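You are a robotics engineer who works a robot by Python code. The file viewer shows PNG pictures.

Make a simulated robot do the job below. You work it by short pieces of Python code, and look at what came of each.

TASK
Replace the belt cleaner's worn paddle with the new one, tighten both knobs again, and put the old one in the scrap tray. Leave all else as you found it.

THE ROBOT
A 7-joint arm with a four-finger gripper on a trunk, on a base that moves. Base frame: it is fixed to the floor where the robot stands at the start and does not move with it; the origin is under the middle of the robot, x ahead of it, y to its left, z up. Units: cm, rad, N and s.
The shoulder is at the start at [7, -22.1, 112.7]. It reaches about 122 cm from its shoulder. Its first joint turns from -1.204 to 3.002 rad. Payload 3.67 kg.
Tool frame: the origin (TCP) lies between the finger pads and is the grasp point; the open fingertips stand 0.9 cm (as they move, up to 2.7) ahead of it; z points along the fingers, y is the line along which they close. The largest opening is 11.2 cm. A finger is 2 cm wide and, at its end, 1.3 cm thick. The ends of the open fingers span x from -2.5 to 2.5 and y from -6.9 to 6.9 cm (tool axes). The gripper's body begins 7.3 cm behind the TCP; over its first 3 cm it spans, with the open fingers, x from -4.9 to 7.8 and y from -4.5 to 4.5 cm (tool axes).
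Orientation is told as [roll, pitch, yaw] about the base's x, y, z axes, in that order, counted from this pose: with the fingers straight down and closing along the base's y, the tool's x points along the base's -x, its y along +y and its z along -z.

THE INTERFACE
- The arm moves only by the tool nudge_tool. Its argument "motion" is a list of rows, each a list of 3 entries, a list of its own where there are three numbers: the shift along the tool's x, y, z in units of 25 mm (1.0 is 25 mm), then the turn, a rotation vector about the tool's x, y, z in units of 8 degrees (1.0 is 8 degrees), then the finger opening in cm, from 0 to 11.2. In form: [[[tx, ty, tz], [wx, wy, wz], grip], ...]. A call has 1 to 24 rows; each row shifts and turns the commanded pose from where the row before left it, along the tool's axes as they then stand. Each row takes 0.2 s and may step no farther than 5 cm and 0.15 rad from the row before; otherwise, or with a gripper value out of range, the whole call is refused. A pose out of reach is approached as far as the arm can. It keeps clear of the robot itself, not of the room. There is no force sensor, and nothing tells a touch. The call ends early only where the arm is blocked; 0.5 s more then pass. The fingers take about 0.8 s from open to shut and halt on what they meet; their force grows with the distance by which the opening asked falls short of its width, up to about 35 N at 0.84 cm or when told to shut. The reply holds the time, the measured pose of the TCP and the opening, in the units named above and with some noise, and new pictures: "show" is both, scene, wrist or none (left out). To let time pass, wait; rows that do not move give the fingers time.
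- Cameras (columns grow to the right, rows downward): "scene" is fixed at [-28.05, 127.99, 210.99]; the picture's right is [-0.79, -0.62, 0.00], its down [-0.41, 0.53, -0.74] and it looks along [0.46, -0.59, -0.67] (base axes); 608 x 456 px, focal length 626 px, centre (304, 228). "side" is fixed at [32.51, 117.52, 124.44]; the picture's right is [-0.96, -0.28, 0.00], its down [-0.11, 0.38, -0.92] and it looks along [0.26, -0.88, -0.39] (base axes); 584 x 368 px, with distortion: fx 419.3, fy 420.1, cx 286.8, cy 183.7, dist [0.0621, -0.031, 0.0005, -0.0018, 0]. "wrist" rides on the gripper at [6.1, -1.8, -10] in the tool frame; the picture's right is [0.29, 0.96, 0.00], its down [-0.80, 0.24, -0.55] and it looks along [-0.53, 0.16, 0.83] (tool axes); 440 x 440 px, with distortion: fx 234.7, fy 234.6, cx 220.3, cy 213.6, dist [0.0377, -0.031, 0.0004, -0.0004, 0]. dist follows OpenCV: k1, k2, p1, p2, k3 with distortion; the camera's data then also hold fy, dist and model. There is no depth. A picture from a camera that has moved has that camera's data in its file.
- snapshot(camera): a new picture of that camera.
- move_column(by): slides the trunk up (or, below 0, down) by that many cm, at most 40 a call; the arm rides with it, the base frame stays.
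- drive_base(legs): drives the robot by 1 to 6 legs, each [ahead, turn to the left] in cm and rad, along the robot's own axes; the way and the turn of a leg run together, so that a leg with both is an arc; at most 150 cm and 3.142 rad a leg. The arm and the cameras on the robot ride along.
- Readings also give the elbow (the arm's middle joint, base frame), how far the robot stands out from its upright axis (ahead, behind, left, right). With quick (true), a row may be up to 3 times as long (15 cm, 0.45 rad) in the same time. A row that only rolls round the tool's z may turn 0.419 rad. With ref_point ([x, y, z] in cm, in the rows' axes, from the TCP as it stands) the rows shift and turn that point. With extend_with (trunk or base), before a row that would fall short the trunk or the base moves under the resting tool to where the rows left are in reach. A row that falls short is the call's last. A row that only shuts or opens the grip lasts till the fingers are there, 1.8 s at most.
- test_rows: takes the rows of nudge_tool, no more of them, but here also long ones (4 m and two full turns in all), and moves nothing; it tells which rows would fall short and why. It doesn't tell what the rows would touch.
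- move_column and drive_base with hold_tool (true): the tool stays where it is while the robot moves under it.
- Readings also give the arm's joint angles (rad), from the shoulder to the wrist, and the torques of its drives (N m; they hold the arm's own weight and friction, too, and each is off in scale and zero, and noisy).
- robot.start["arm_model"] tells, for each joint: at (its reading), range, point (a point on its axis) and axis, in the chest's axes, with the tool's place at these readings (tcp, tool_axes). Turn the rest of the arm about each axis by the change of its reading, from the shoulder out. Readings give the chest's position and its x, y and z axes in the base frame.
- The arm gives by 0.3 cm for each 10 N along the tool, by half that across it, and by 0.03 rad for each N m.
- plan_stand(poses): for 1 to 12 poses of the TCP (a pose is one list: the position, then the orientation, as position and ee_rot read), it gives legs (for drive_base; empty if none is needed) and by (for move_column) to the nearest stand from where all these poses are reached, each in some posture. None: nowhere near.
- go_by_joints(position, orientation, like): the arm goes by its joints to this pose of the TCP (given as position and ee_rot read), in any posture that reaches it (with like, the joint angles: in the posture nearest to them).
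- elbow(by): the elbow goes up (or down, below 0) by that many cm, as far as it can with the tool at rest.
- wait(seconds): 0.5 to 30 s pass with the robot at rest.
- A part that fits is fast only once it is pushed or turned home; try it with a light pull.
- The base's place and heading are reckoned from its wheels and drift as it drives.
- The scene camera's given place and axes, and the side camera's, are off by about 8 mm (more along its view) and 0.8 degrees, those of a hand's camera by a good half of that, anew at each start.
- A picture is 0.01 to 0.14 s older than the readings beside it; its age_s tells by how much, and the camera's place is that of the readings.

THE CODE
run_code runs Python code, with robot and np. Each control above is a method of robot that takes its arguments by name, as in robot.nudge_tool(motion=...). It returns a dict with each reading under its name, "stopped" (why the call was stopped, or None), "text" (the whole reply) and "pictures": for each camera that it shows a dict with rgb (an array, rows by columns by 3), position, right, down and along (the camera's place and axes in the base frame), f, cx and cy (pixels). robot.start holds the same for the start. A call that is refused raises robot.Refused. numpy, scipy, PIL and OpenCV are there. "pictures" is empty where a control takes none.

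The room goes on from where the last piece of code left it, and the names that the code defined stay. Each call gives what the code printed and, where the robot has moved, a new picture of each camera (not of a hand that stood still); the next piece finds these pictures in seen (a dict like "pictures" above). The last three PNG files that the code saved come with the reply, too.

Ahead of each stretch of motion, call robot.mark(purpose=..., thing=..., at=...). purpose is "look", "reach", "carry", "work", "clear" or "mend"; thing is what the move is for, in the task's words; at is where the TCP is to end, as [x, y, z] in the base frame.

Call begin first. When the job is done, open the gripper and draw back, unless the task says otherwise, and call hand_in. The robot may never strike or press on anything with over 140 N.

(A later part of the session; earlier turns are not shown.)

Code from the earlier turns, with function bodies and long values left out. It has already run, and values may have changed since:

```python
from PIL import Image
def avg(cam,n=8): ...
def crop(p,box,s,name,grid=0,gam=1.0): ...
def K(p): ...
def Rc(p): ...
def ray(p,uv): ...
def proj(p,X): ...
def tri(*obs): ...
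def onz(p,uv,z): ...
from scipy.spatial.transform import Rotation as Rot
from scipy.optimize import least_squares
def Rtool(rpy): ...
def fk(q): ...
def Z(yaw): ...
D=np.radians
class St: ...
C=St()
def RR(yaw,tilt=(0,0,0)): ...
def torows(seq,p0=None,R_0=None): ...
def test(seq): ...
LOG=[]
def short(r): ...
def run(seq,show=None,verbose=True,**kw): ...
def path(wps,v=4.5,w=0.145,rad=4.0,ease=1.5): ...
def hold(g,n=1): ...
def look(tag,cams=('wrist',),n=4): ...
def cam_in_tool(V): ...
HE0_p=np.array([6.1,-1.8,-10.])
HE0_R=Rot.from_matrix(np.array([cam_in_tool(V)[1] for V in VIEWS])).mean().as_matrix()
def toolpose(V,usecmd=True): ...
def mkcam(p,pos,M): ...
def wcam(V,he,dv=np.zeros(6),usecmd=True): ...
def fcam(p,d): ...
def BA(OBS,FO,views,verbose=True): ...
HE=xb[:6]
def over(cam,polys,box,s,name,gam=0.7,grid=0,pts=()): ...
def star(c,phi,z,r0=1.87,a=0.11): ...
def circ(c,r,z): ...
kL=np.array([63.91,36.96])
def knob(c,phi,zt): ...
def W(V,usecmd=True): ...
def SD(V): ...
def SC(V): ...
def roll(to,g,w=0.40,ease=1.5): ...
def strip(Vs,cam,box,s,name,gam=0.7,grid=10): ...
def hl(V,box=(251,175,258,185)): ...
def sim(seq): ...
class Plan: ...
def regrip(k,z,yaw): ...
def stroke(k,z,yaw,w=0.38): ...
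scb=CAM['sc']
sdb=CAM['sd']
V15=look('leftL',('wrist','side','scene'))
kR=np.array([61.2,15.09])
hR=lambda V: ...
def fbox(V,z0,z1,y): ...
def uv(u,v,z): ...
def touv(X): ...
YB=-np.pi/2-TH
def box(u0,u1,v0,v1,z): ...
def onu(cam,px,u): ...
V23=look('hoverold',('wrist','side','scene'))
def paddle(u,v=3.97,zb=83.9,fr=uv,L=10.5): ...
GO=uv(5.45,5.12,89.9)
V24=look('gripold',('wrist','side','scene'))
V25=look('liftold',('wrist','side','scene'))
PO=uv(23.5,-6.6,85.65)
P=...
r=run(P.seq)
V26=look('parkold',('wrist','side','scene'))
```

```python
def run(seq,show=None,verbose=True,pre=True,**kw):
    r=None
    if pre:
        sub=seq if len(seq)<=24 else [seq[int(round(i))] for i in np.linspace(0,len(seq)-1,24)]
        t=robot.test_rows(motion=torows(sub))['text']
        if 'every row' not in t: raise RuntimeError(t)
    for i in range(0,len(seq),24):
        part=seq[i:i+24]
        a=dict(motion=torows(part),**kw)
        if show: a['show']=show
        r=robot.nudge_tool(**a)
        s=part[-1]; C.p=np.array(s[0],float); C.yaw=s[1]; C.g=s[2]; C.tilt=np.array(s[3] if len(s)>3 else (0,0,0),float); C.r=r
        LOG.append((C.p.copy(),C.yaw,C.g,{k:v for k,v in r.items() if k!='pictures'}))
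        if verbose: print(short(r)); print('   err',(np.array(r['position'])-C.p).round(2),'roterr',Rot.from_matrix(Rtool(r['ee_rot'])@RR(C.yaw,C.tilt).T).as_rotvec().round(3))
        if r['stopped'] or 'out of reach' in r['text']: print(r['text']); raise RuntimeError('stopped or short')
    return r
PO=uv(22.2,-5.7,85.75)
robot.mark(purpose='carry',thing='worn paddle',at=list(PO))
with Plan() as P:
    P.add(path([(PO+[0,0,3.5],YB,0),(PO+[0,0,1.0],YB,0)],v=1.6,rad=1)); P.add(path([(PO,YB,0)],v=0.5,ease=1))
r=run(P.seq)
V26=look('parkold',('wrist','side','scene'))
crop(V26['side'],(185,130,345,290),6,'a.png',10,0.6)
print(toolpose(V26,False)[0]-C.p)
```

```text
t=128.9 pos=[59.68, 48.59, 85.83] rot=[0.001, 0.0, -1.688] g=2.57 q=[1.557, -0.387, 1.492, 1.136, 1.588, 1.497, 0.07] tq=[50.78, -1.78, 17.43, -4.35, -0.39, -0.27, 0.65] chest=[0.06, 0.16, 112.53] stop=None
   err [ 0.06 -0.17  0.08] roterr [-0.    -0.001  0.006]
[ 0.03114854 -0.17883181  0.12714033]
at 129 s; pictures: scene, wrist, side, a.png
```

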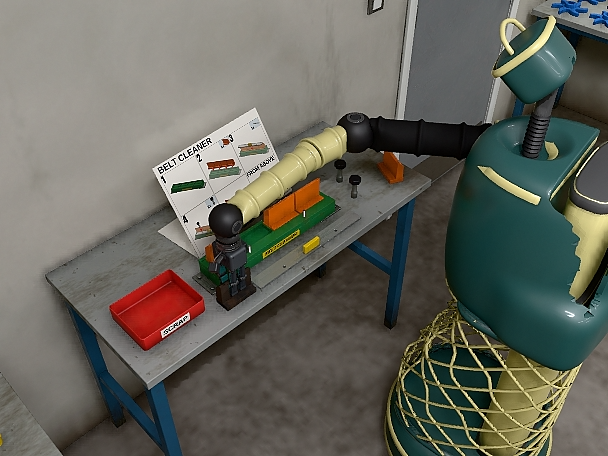

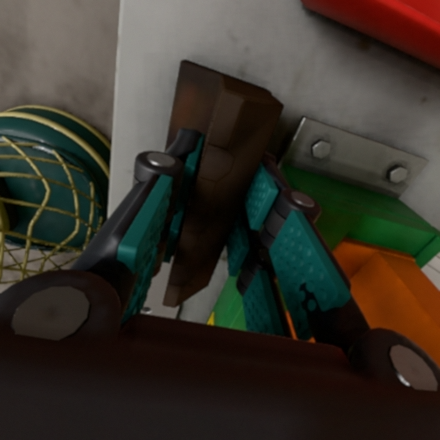

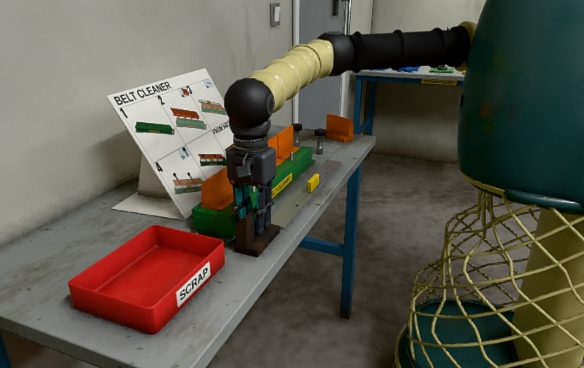

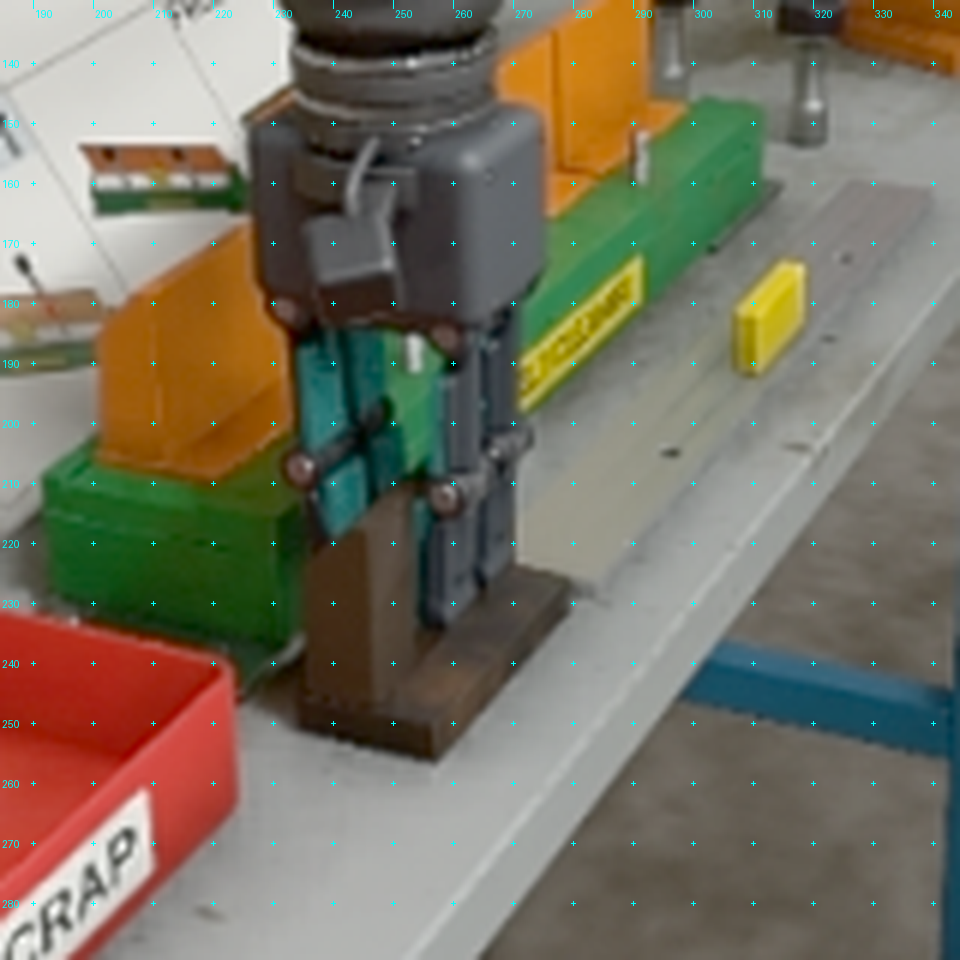

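```python
print(onu(sdb,(256.7,256.7),27.3),onu(sdb,(256.5,250.8),27.3),onu(sdb,(234.2,251.2),27.3))
# paddle frame: s along length, a toward the back from the blade's front face, b up from the foot's underside
def pframe(c,th,z0):
    Uu=np.array([np.sin(th),np.cos(th)]); Vb=np.array([np.cos(th),-np.sin(th)])
    return lambda s,a,b: np.r_[np.array(c)+s*Uu+a*Vb,z0+b]
W15=W(V15)
ob=[(sdb,(343.5,142.3),(1,'toe',0)),(scb,(390,183.7),(1,'toe',0)),(W15,(64,168.7),(1,'toe',0)),(W15,(56,174),(1,'toe','ft')),(W15,(45.7,187),(1,0,'ft')),
(sdb,(321.3,132),(-1,'toe','ft')),(scb,(376.5,163.7),(-1,'toe','ft')),(sdb,(326.5,113.8),(-1,0,'H')),(scb,(383.7,147),(-1,0,'H')),(sdb,(348.5,118.8),(1,0,'H')),(scb,(397.7,163.7),(1,0,'H')),
(sdb,(353,139.3),(1,'heel',0)),(scb,(402.5,180.5),(1,'heel',0)),(W15,(0.5,220),(1,0,'H'))]
def rs(x):
    f=pframe(x[:2],x[2],79.87); m={'toe':-2.12,'heel':2.85,'ft':1.6,'H':7.9,0:0}
    return np.concatenate([proj(c,f(-s*5.25,m[a],m[b]))-px for c,px,(s,a,b) in ob])
for sg in (1,):
    s_=least_squares(rs,[55.5,-25,D(122)]); print(s_.x,np.degrees(s_.x[2]),s_.fun.round(1))
NP=s_.x
PROF=[(0,7.9),(0.72,7.9),(2.5,6.3),(2.5,1.6),(2.85,1.6),(2.85,0),(-2.12,0),(-2.12,1.6),(0,1.6),(0,7.9)]
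def pmodel(f,L=10.5):
    out=[(np.array([f(s*L/2,a,b) for a,b in PROF]),'lime') for s in (-1,1)]
    out+=[(np.array([f(s*L/2,a,b) for s in np.linspace(-1,1,5)]),'cyan') for a,b in PROF[:3]+PROF[6:9]]
    return out
f=pframe(NP[:2],NP[2],79.87)
over(sdb,pmodel(f),(310,100,370,150),14,'a.png'); over(scb,pmodel(f),(365,138,415,190),14,'b.png'); over(W15,pmodel(f),(0,150,130,290),6,'c.png')
print(f(0,1.25,0))
```

```text
[27.3  -9.06 80.14] [27.3  -9.05 81.43] [27.3  -4.21 80.13]
[ 55.94571376 -25.31633989   2.10685327] 120.71380067364476 [ 0.2  0.3 -0.  -0.1  0.2 -1.  -0.3 -0.1  0.1 -0.7  0.  -0.3  0.2 -1.1
 -0.5 -0.4  0.1 -0.7  0.5  0.1  0.3 -0.3 -0.2  0.3  0.6 -0.1  0.2  1.1]
[ 55.30727625 -26.39100148  79.87      ]
at 129 s; pictures: a.png, b.png, c.png
```

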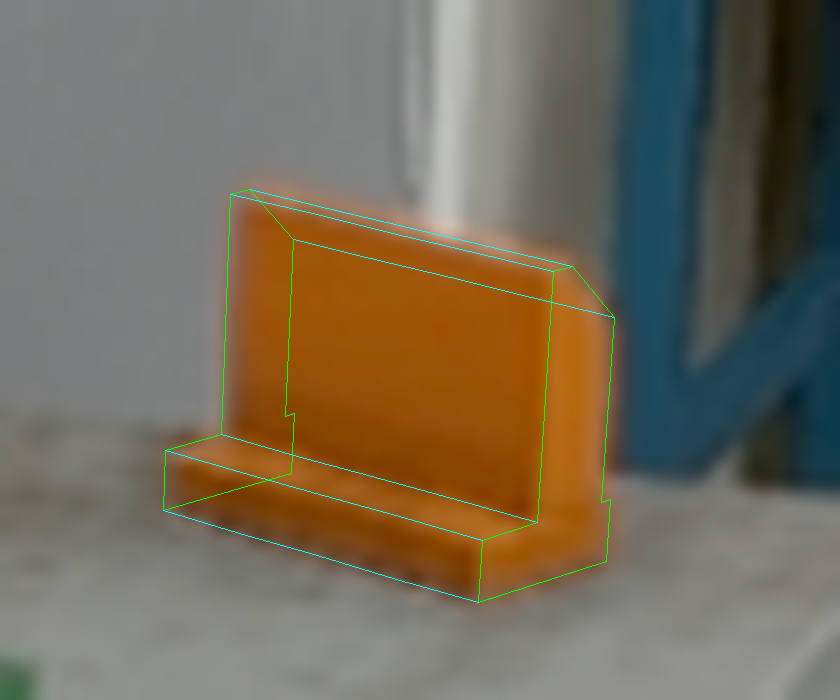

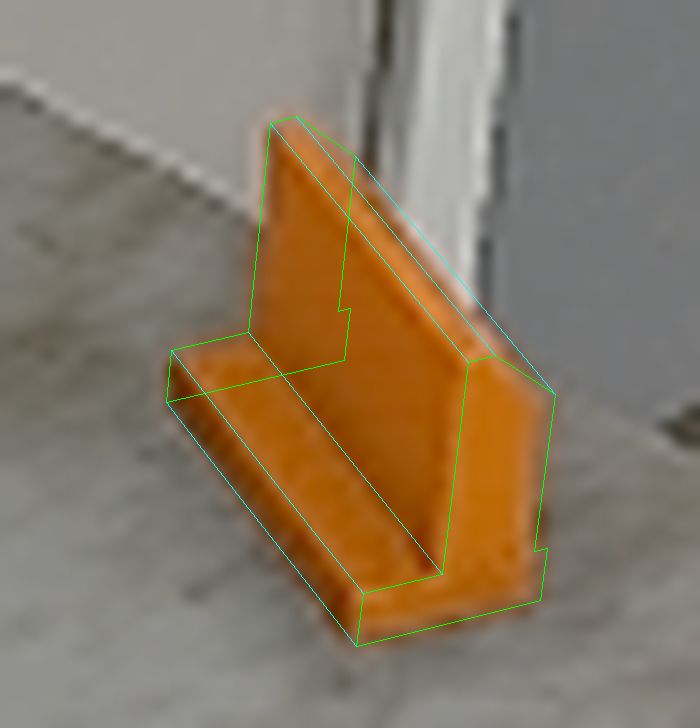

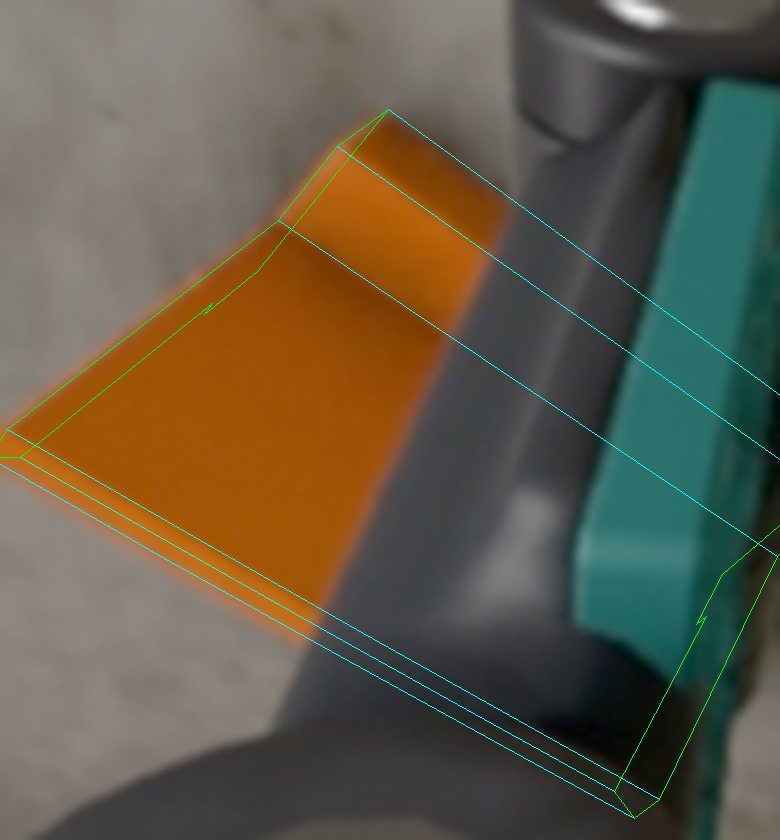

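```python
PO2=PO+[0,0,-0.33]
r=run([(PO+[0,0,-0.2],YB,0),(PO2,YB,0)])
robot.mark(purpose='clear',thing='worn paddle',at=list(PO+[0,0,6]))
r=run([(PO2,YB,3.8)])
GN=np.r_[f(0,1.25,0)[:2],85.75]; YN=-np.pi/2-NP[2]
robot.mark(purpose='reach',thing='new paddle',at=list(GN))
seq=path([(PO+[0,0,5.5],YB,3.8),(uv(19,-5.5,98),YB-0.05,4.0),(GN+[0,1.5,12],YN+0.06,5.0),(GN+[0,0,6],YN,5.0)],rad=4)
print(len(seq))
r=run(seq)
V27=look('hovernew',('wrist','side','scene'))
over(W(V27),pmodel(f),(110,0,330,340),3.3,'a.png',grid=20)
crop(V27['scene'],(195,165,345,315),7,'b.png',10,0.7)
crop(V27['side'],(185,110,345,270),6.5,'c.png',10,0.7)
```

```text
t=129.5 pos=[59.65, 48.59, 85.84] rot=[-0.001, 0.003, -1.688] g=2.52 q=[1.555, -0.389, 1.492, 1.131, 1.59, 1.497, 0.068] tq=[46.53, -3.61, 13.17, -2.97, -0.26, -0.23, 0.41] chest=[0.03, 0.13, 112.54] stop=None
   err [ 0.03 -0.17  0.42] roterr [0.003 0.001 0.006]
t=130.5 pos=[59.72, 48.6, 85.65] rot=[0.0, -0.001, -1.696] g=3.76 q=[1.552, -0.389, 1.489, 1.131, 1.588, 1.496, 0.075] tq=[49.73, -3.48, 16.38, -4.82, -0.37, -0.22, 0.76] chest=[0.04, 0.14, 112.52] stop=None
   err [ 0.1  -0.16  0.23] roterr [-0.001  0.    -0.002]
21
t=135.3 pos=[55.25, -26.76, 91.72] rot=[0.0, 0.0, 2.602] g=4.98 q=[1.614, 1.157, 1.529, 2.281, 1.583, 1.559, 1.663] tq=[35.27, -3.23, 15.09, -4.67, -0.27, -0.14, 0.66] chest=[0.07, -0.17, 113.55] stop=None
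   err [-0.06 -0.37 -0.03] roterr [ 0.     0.    -0.004]
at 135 s; pictures: scene, wrist, side, a.png, b.png, c.png
```

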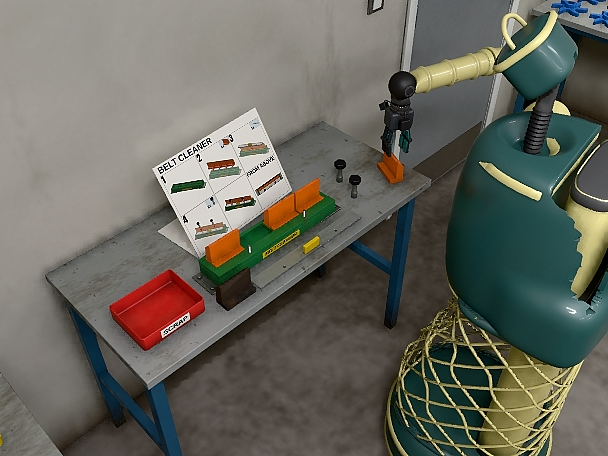

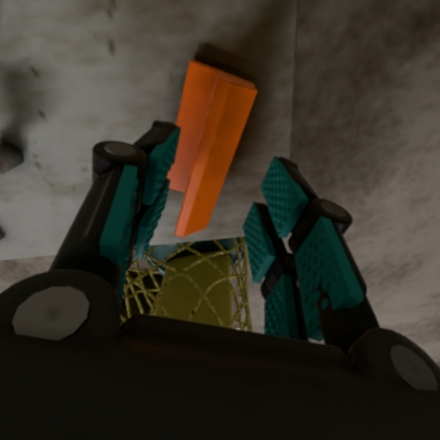

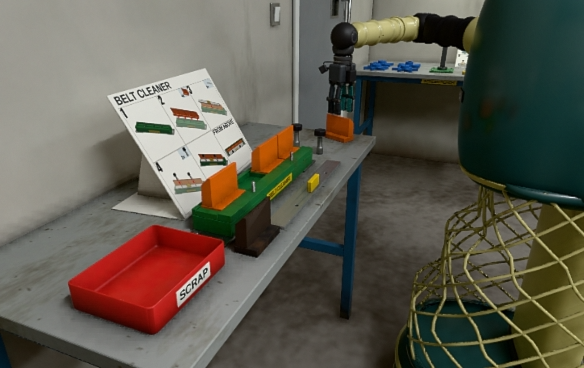

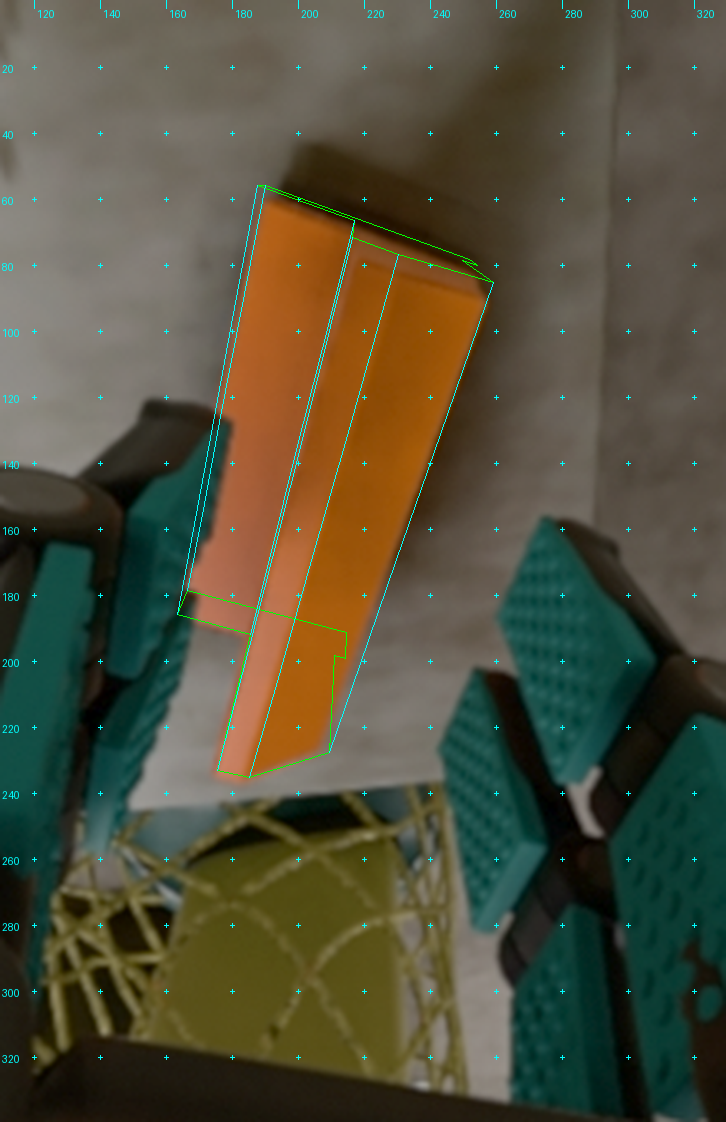

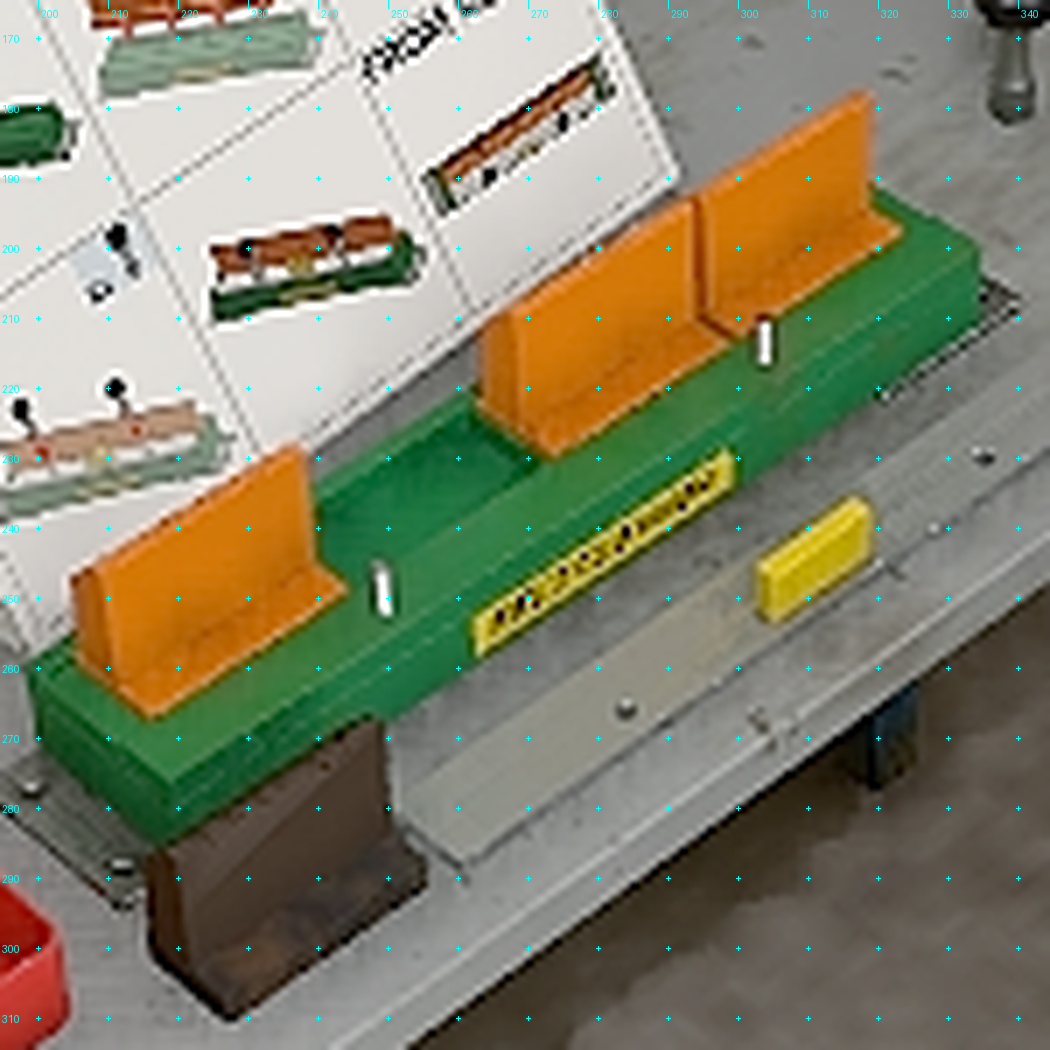

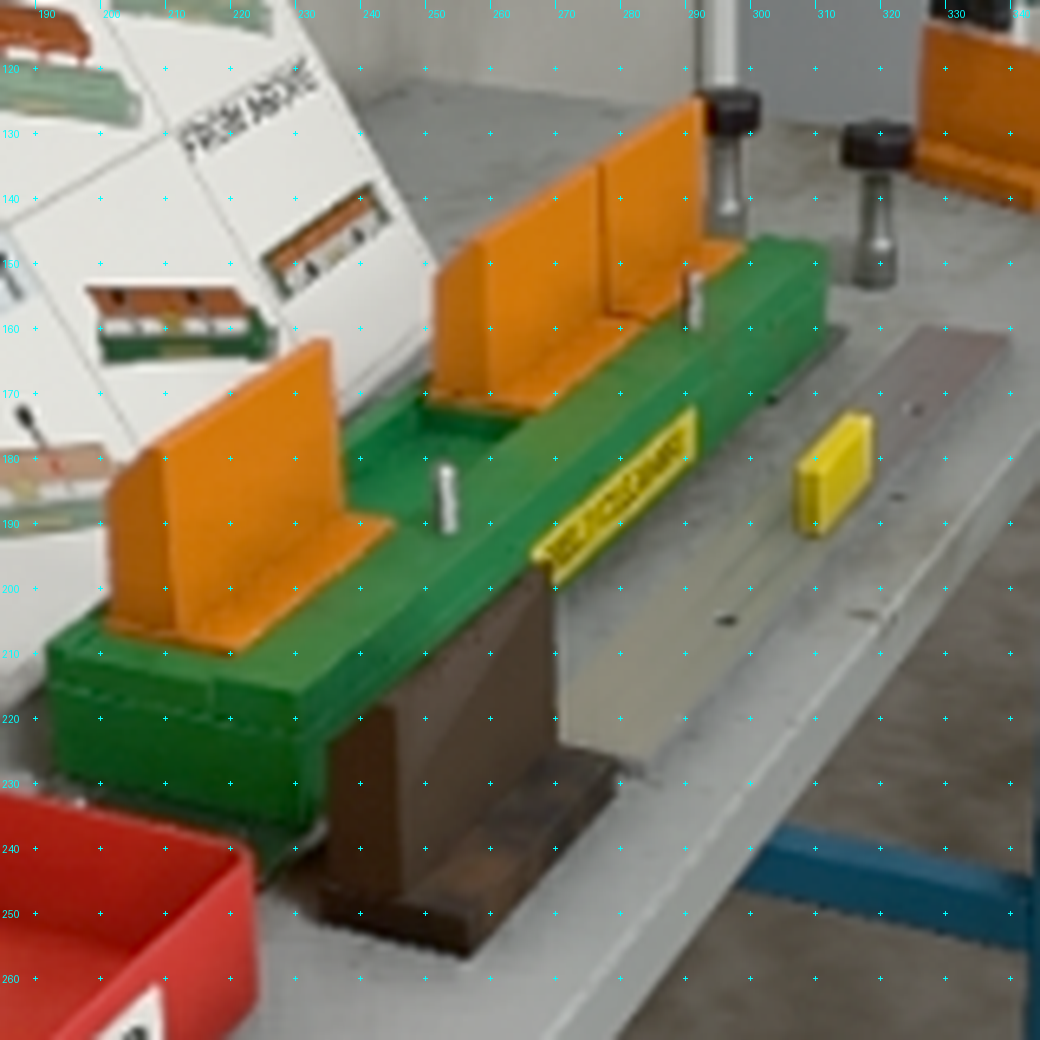

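```python
crop(V27['wrist'],(175,45,275,110),11,'a.png',10,0.6)
crop(V27['wrist'],(155,175,235,245),12,'b.png',10,0.6)
strip([V24,V23],'wrist',(165,35,295,115),5,'c.png',gam=0.5)
```

```text
at 135 s; pictures: a.png, b.png, c.png
```

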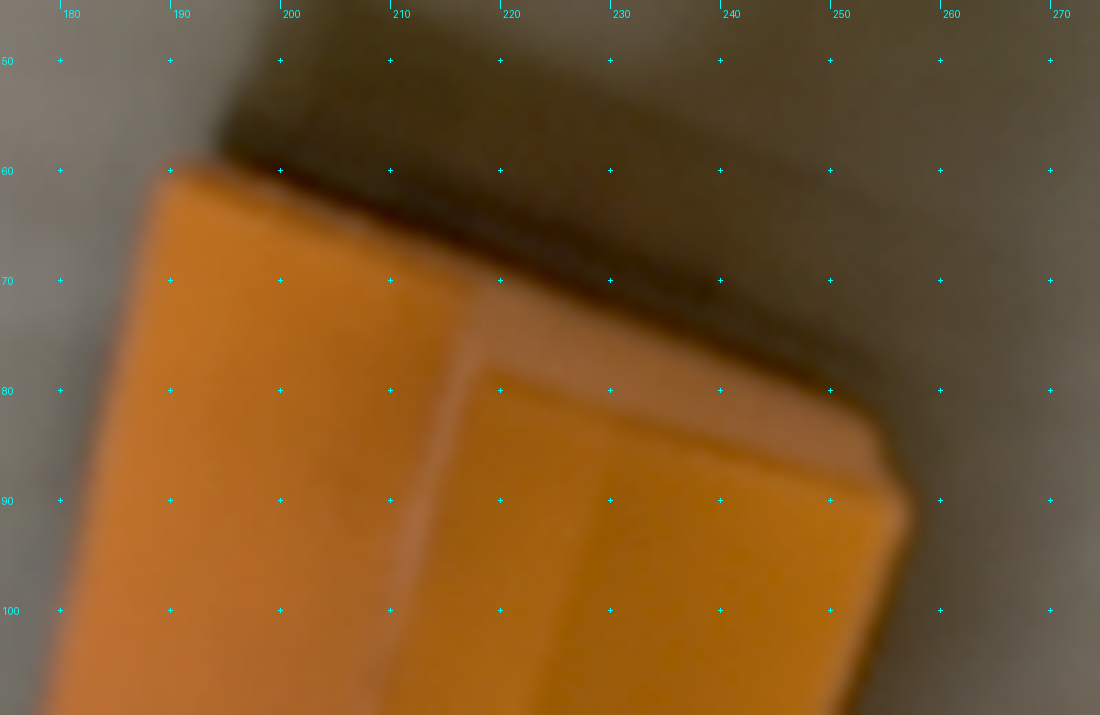

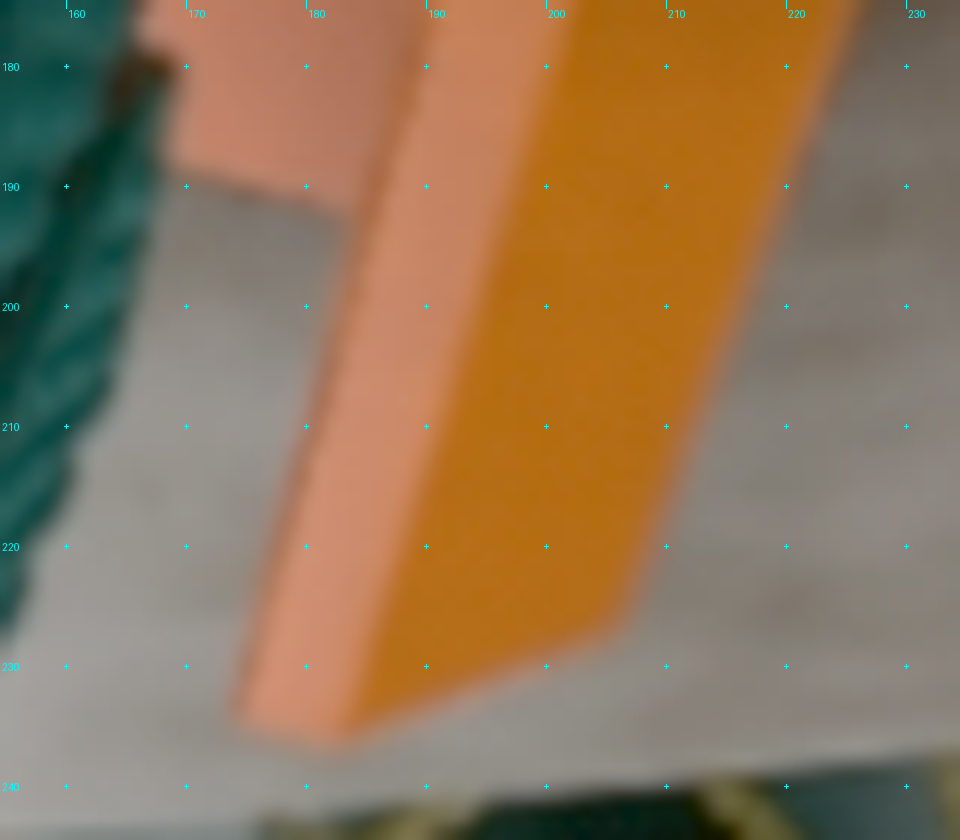

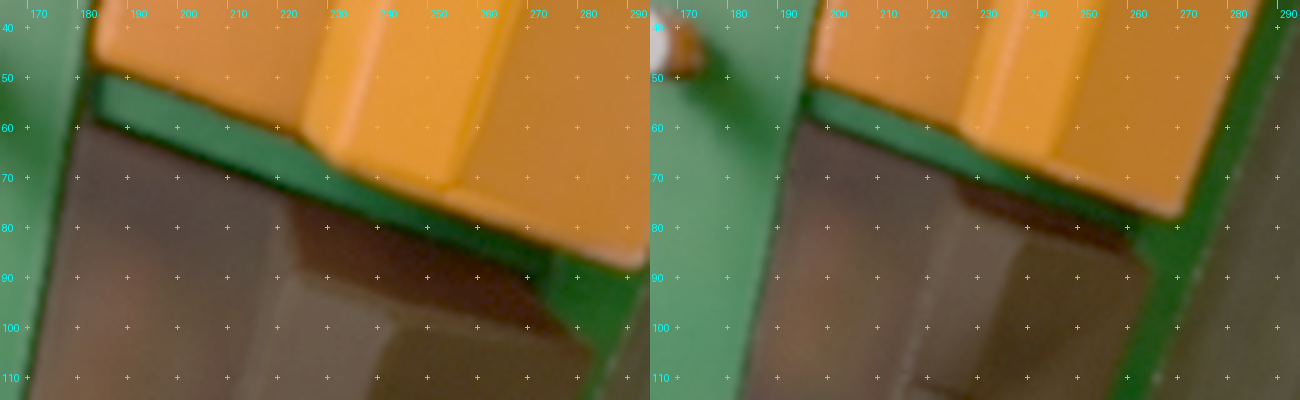

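```python
TC=mkcam(V27['wrist'],HE0_p+HE[:3],HE0_R@Rot.from_rotvec(HE[3:]).as_matrix().T)   # wrist camera in tool frame
def tc(V): q=dict(TC); q['rgb']=V['wrist']['rgb']; return q
def tframe(x):
    R=Rot.from_rotvec([0,0,x[3]]).as_matrix()
    return lambda s,a,b: np.array(x[:3])+R@np.array([s,a-1.25,-b])
obN=[((188.8,59.5),(1,'toe','ft')),((216.3,77),(1,0,'H')),((231,82),(1,'fl','H')),((257.7,90.5),(1,'T','sh')),((253.7,82),(1,'heel',0)),((173.3,235.3),(-1,0,'H')),((183.3,237.5),(-1,'fl','H')),((206.7,226.7),(-1,'T','sh')),((184,192.5),(-1,0,'ft'))]
obO23=[((193.7,57),(1,'toe','ft')),((225.7,75),(1,0,'H')),((239,81),(1,'fl','H')),((265.3,89),(1,'T','sh'))]
obO24=[((181.7,58.3),(1,'toe','ft')),((223,88),(1,0,'H')),((245,96),(1,'fl','H')),((283.5,104),(1,'T','sh')),((221.3,73),(1,0,'ft')),((162.7,305),(-1,0,'H')),((175,307),(-1,'fl','H')),((207,285),(-1,'T','sh'))]
def rs(x):
    L,toe,ft,H,fl,T,sh,heel=x[8:16]; m={'toe':toe,'ft':ft,'H':H,'fl':fl,'T':T,'sh':sh,'heel':heel,0:0}; o=[]
    for ob,xx in ((obN,x[:4]),(obO24,x[4:8])):
        f=tframe(xx); o+=[proj(TC,f(s*L/2,m[a],m[b]))-px for px,(s,a,b) in ob]
    o+=[(x[8:16]-[10.5,-2.12,1.6,7.9,.72,2.4,6.3,2.8])/[.1,.1,.1,.1,.1,.1,.2,.1],[(x[2]-11.8)/.15,(x[6]-5.9)/.15]]
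    return np.concatenate(o)
s_=least_squares(rs,[0,0,11.8,0,0,0,5.9,0,10.5,-2.12,1.6,7.9,.72,2.4,6.3,2.8]); print(s_.x.round(3)); print(s_.fun.round(1))
XP=s_.x
L_,toe,ft,H_,fl,T_,sh,heel=XP[8:16]
PROF=[(0,H_),(fl,H_),(T_,sh),(T_,ft),(heel,ft),(heel,0),(toe,0),(toe,ft),(0,ft),(0,H_)]
a=over(tc(V27),pmodel(tframe(XP[:4]),L_),(150,40,300,320),4,None,gam=.55); b=over(tc(V24),pmodel(tframe(XP[4:8]),L_),(150,40,300,320),4,None,gam=.5)
o=Image.new('RGB',(1200,1120)); o.paste(a,(0,0)); o.paste(b,(600,0)); o.save('a.png')
```

```text
[-2.7300e-01 -2.2700e-01  1.1784e+01  1.6000e-02 -9.0000e-02 -2.7000e-02
  5.9770e+00  2.0000e-03  1.0453e+01 -2.0610e+00  1.5660e+00  7.9420e+00
  6.8400e-01  2.3790e+00  6.1140e+00  2.9070e+00]
[ 0.7 -0.2  1.2  0.1 -0.4  0.  -0.7 -1.  -1.1  0.5  0.5 -0.2 -0.3 -0.2
 -0.4  1.1  0.3  0.3 -0.9  0.5  0.  -0.1  0.5 -0.1  0.6 -0.1 -0.5  0.4
 -0.7 -0.2  0.   0.   0.5 -0.2 -0.5  0.6 -0.3  0.4 -0.4 -0.2 -0.9  1.1
 -0.1  0.5]
at 135 s; pictures: a.png
```

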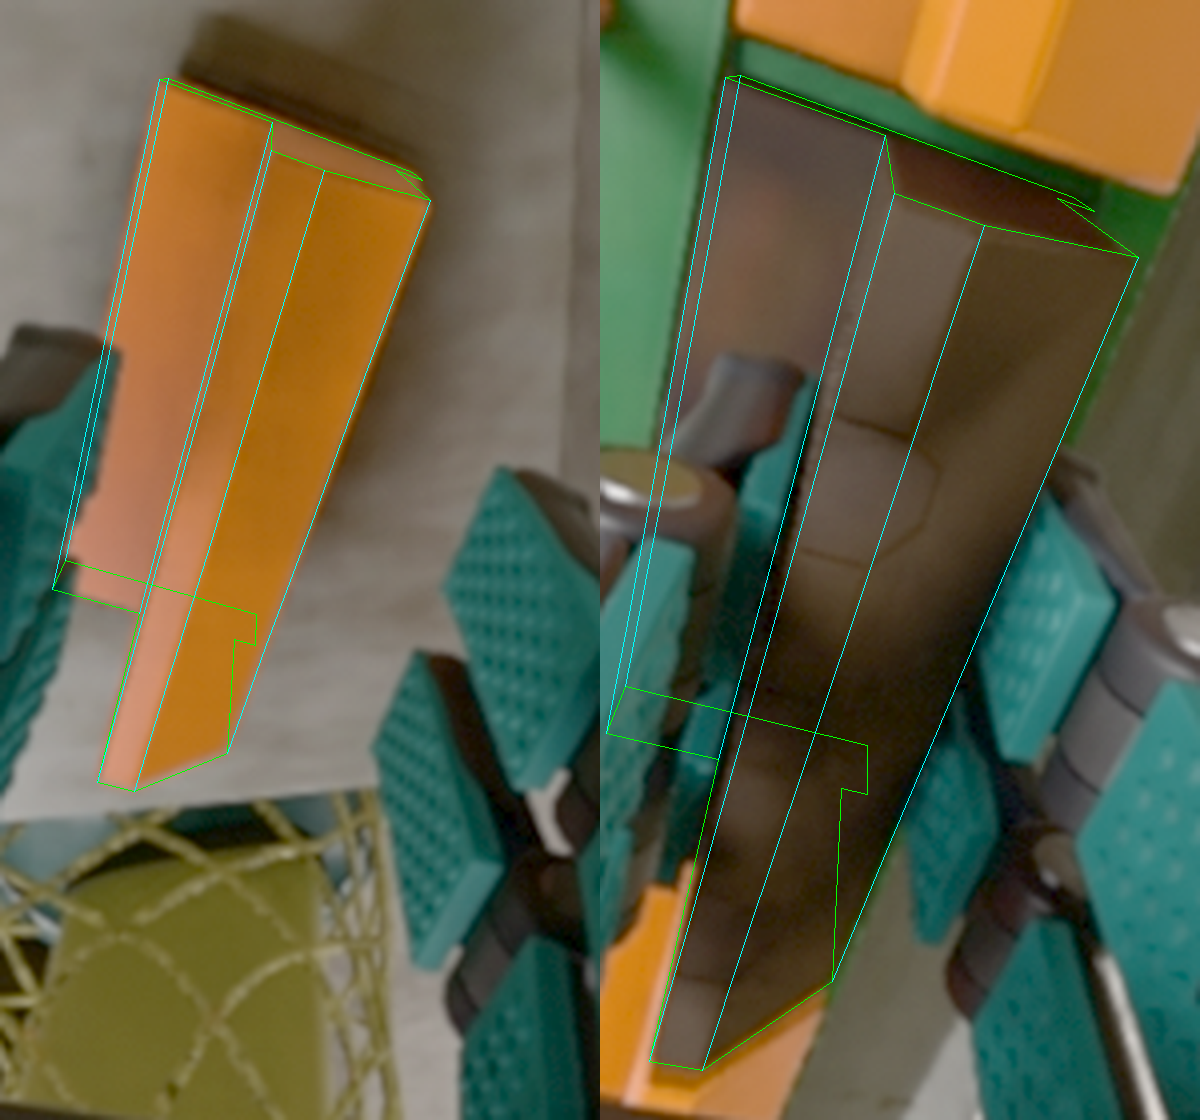

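```python
C.p=C.p+[-0.05,-0.25,0.05]
Rn=RR(C.yaw); GN=C.p+Rn@np.array([-0.18,-0.2,5.8]); YN=C.yaw-0.014
robot.mark(purpose='reach',thing='new paddle',at=list(GN))
r=run(path([(GN+[0,0,3.5],YN,4.7),(GN,YN,4.4)],v=2.0,rad=1)+[(GN,YN,0)])
V28=look('gripnew',('wrist','side'))
a=over(tc(V28),pmodel(tframe(XP[4:8]),L_),(150,40,300,320),4,None,gam=.55); b=over(tc(V24),pmodel(tframe(XP[4:8]),L_),(150,40,300,320),4,None,gam=.5)
o=Image.new('RGB',(1200,1120)); o.paste(a,(0,0)); o.paste(b,(600,0)); o.save('a.png')
```

```text
t=137.2 pos=[55.27, -26.34, 86.01] rot=[0.003, -0.004, 2.593] g=2.55 q=[1.576, 1.147, 1.461, 2.276, 1.506, 1.491, 1.681] tq=[35.92, -1.17, 15.39, -1.77, -0.16, -0.61, 0.7] chest=[-0.0, -0.22, 112.56] stop=None
   err [0.07 0.04 0.01] roterr [-0.     0.005  0.001]
at 137 s; pictures: scene, wrist, side, a.png
```

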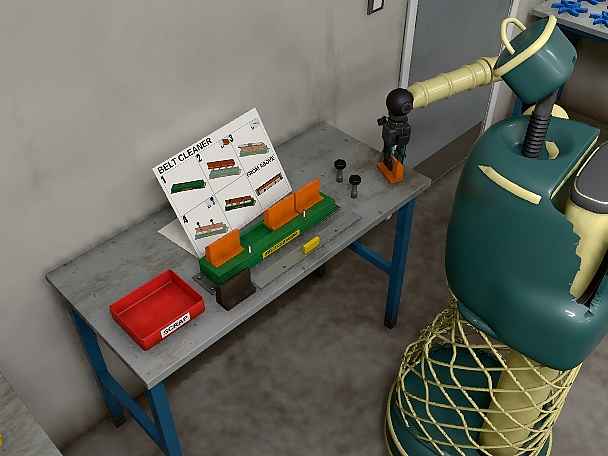

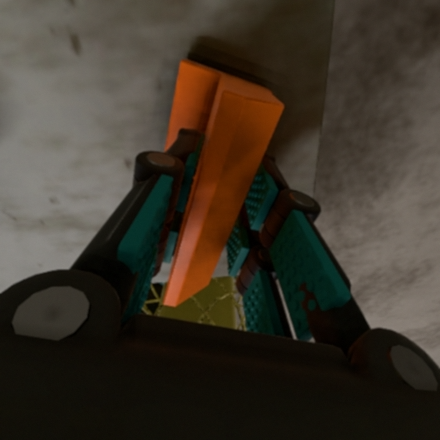

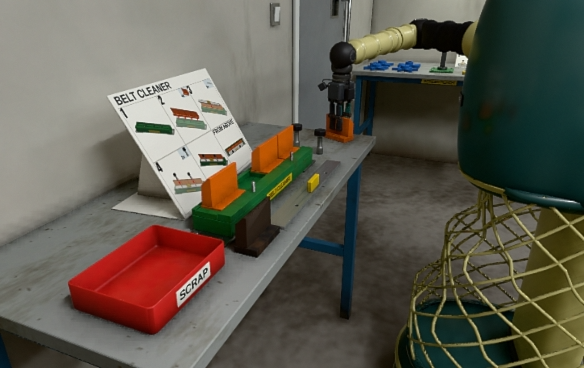

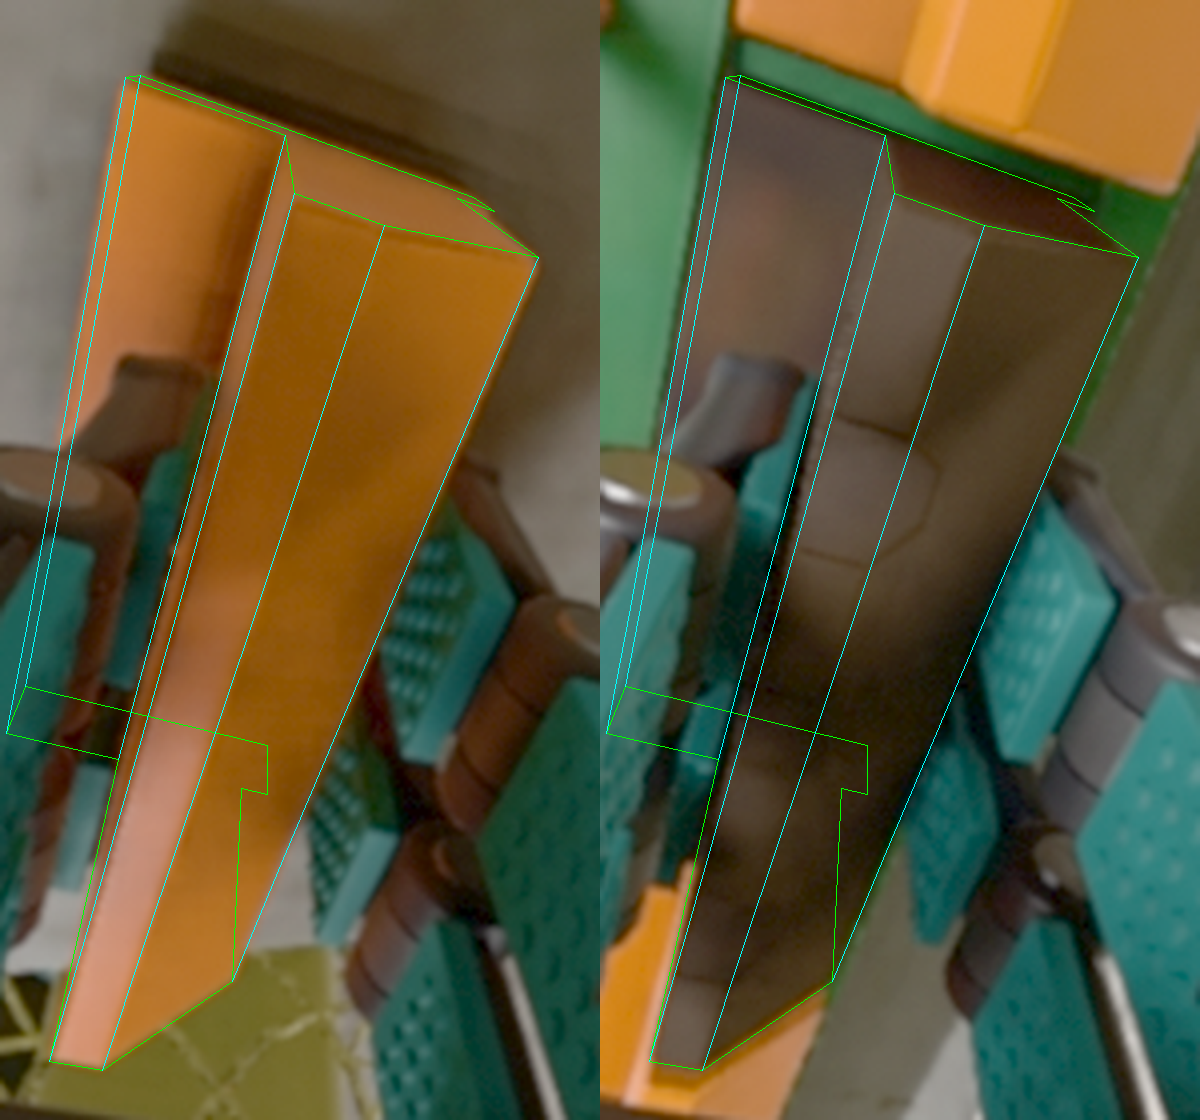

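```python
robot.mark(purpose='carry',thing='new paddle',at=list(GO))
seq=path([(GN+[0,0,15.5],YN+0.1,0),(GO+[0,-1,12],YB-0.03,0),(GO+[0,0,8.9],YB,0)],rad=4)
print(len(seq))
r=run(seq)
V29=look('abovepocket',('wrist','side','scene'))
W29=W(V29,False)
cl=lambda u0: pmodel(lambda s,a,b: uv(u0+s,3.97+a,83.9+b),L_)
over(W29,cl(16.5)+cl(-5.5),(110,0,330,340),3.3,'a.png',grid=20,pts=[[*kL,87.75],[*kR,87.75]])
crop(V29['side'],(185,90,315,225),8,'b.png',10,0.7)
print(touv(toolpose(V29,False)[0]), touv(toolpose(V24,False)[0]), touv(toolpose(V25,False)[0]))
```

```text
18
t=141.3 pos=[68.35, 31.04, 98.62] rot=[0.003, -0.003, -1.694] g=2.52 q=[1.655, -0.047, 1.623, 1.393, 1.642, 1.634, -0.003] tq=[57.45, 0.87, 17.64, -5.86, -0.46, -0.28, 0.82] chest=[0.07, -0.04, 112.98] stop=None
   err [ 0.05  0.23 -0.18] roterr [-0.003 -0.003 -0.   ]
[ 5.62  5.11 98.6 ] [ 5.56  5.19 89.83] [ 5.62  5.26 92.41]
at 141 s; pictures: scene, wrist, side, a.png, b.png
```

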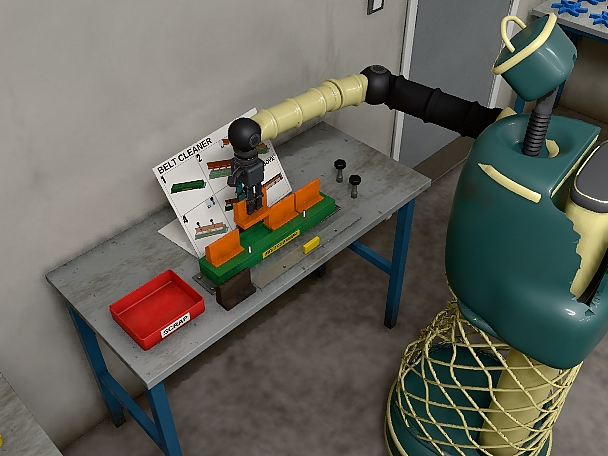

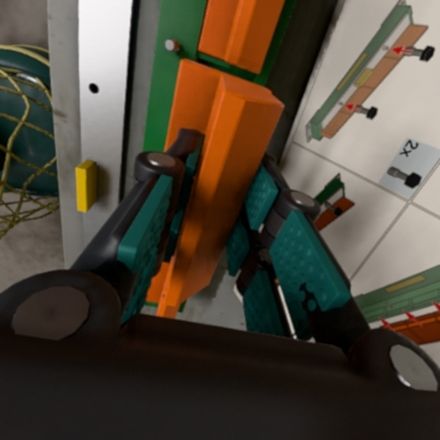

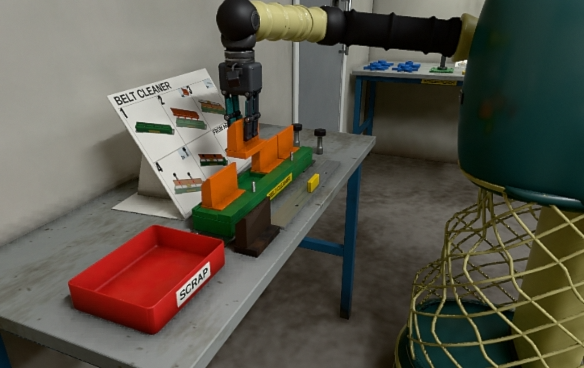

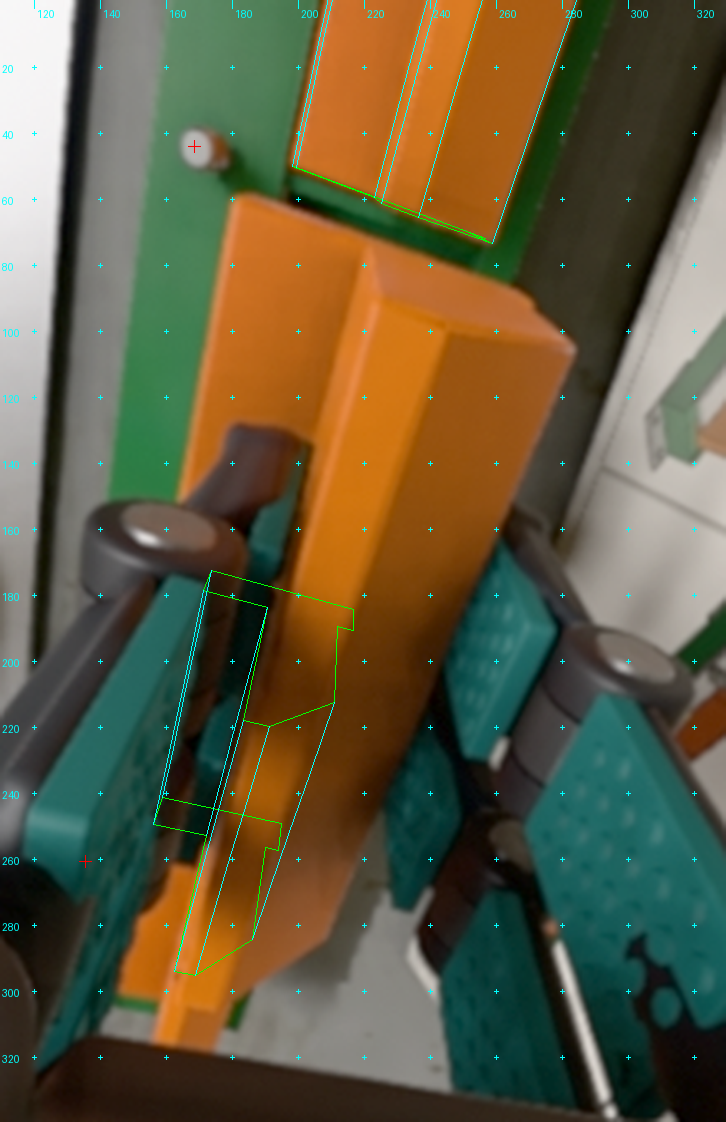

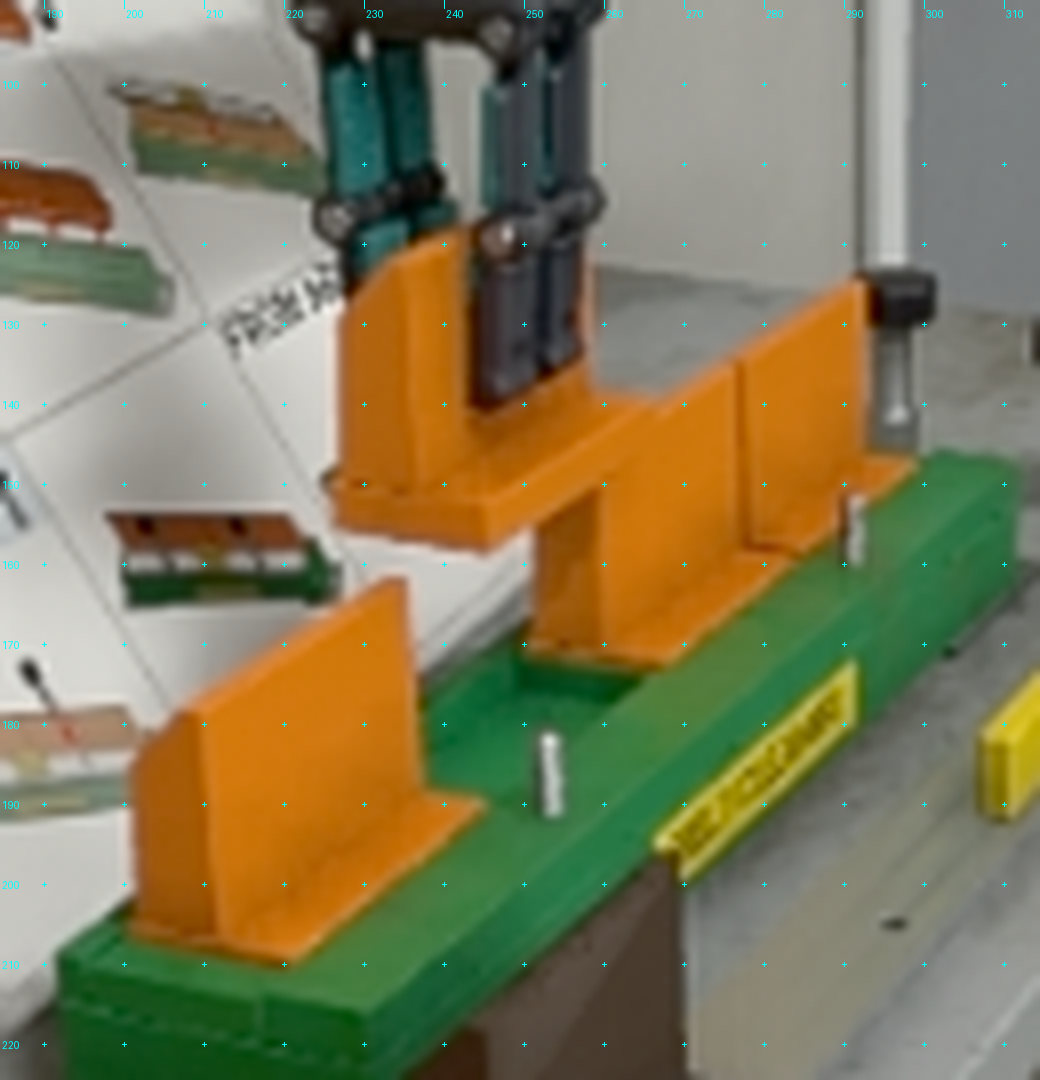

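```python
G2=uv(5.40,5.17,92.2)
r=run(path([(G2+[0,0,5.0],YB+0.002,0),(G2,YB+0.003,0)],v=1.8,rad=1))
V30=look('atpocket',('wrist','side'))
def studc(V,guess,rad=12):
    g=V['wrist']['rgb'].astype(float); x0,y0=int(guess[0]-rad),int(guess[1]-rad)
    a=g[y0:y0+2*rad+1,x0:x0+2*rad+1,2]; thr=(a.max()+np.median(a))/2+10; w=np.clip((a-thr)/8+.5,0,1)
    yy,xx=np.mgrid[y0:y0+2*rad+1,x0:x0+2*rad+1]; return np.array([(w*xx).sum()/w.sum(),(w*yy).sum()/w.sum()]),np.sqrt(w.sum()/np.pi)
def intool(px,zt):
    o,d=ray(TC,px); return (o+d*(zt-o[2])/d[2]).round(3)
for V in (V24,V25,V29,V30):
    P_,R_=toolpose(V,False); g=proj(W(V,False),[*kL,87.75]); c,rad=studc(V,g,14)
    print(V['tag'],touv(P_),c.round(1),round(rad,1),intool(c,P_[2]-87.75))
strip([V25,V30],'wrist',(125,20,300,130),3.6,'a.png',gam=0.6)
strip([V25,V30],'wrist',(125,240,240,330),5.4,'b.png',gam=0.6)
strip([V25,V30],'side',(220,135,280,200),10,'c.png',gam=0.6)
```

```text
t=143.0 pos=[68.46, 31.02, 92.26] rot=[0.002, -0.001, -1.685] g=2.52 q=[1.597, -0.045, 1.566, 1.401, 1.597, 1.569, -0.01] tq=[57.28, -1.08, 19.38, -4.03, -0.2, -0.18, 0.65] chest=[0.07, -0.03, 112.98] stop=None
   err [0.11 0.27 0.06] roterr [-0.001 -0.002  0.006]
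gripold [ 5.56  5.19 89.83] [128.5  34.4] 8.2 [ 5.44  -5.155  2.08 ]
liftold [ 5.62  5.26 92.41] [144.9  39.3] 6.6 [ 5.393 -5.167  4.664]
abovepocket [ 5.62  5.11 98.6 ] [168.9  44.4] 4.5 [ 5.405 -5.079 10.854]
atpocket [ 5.59  5.24 92.23] [143.1  38.3] 6.8 [ 5.412 -5.21   4.479]
at 143 s; pictures: scene, wrist, side, a.png, b.png, c.png
```

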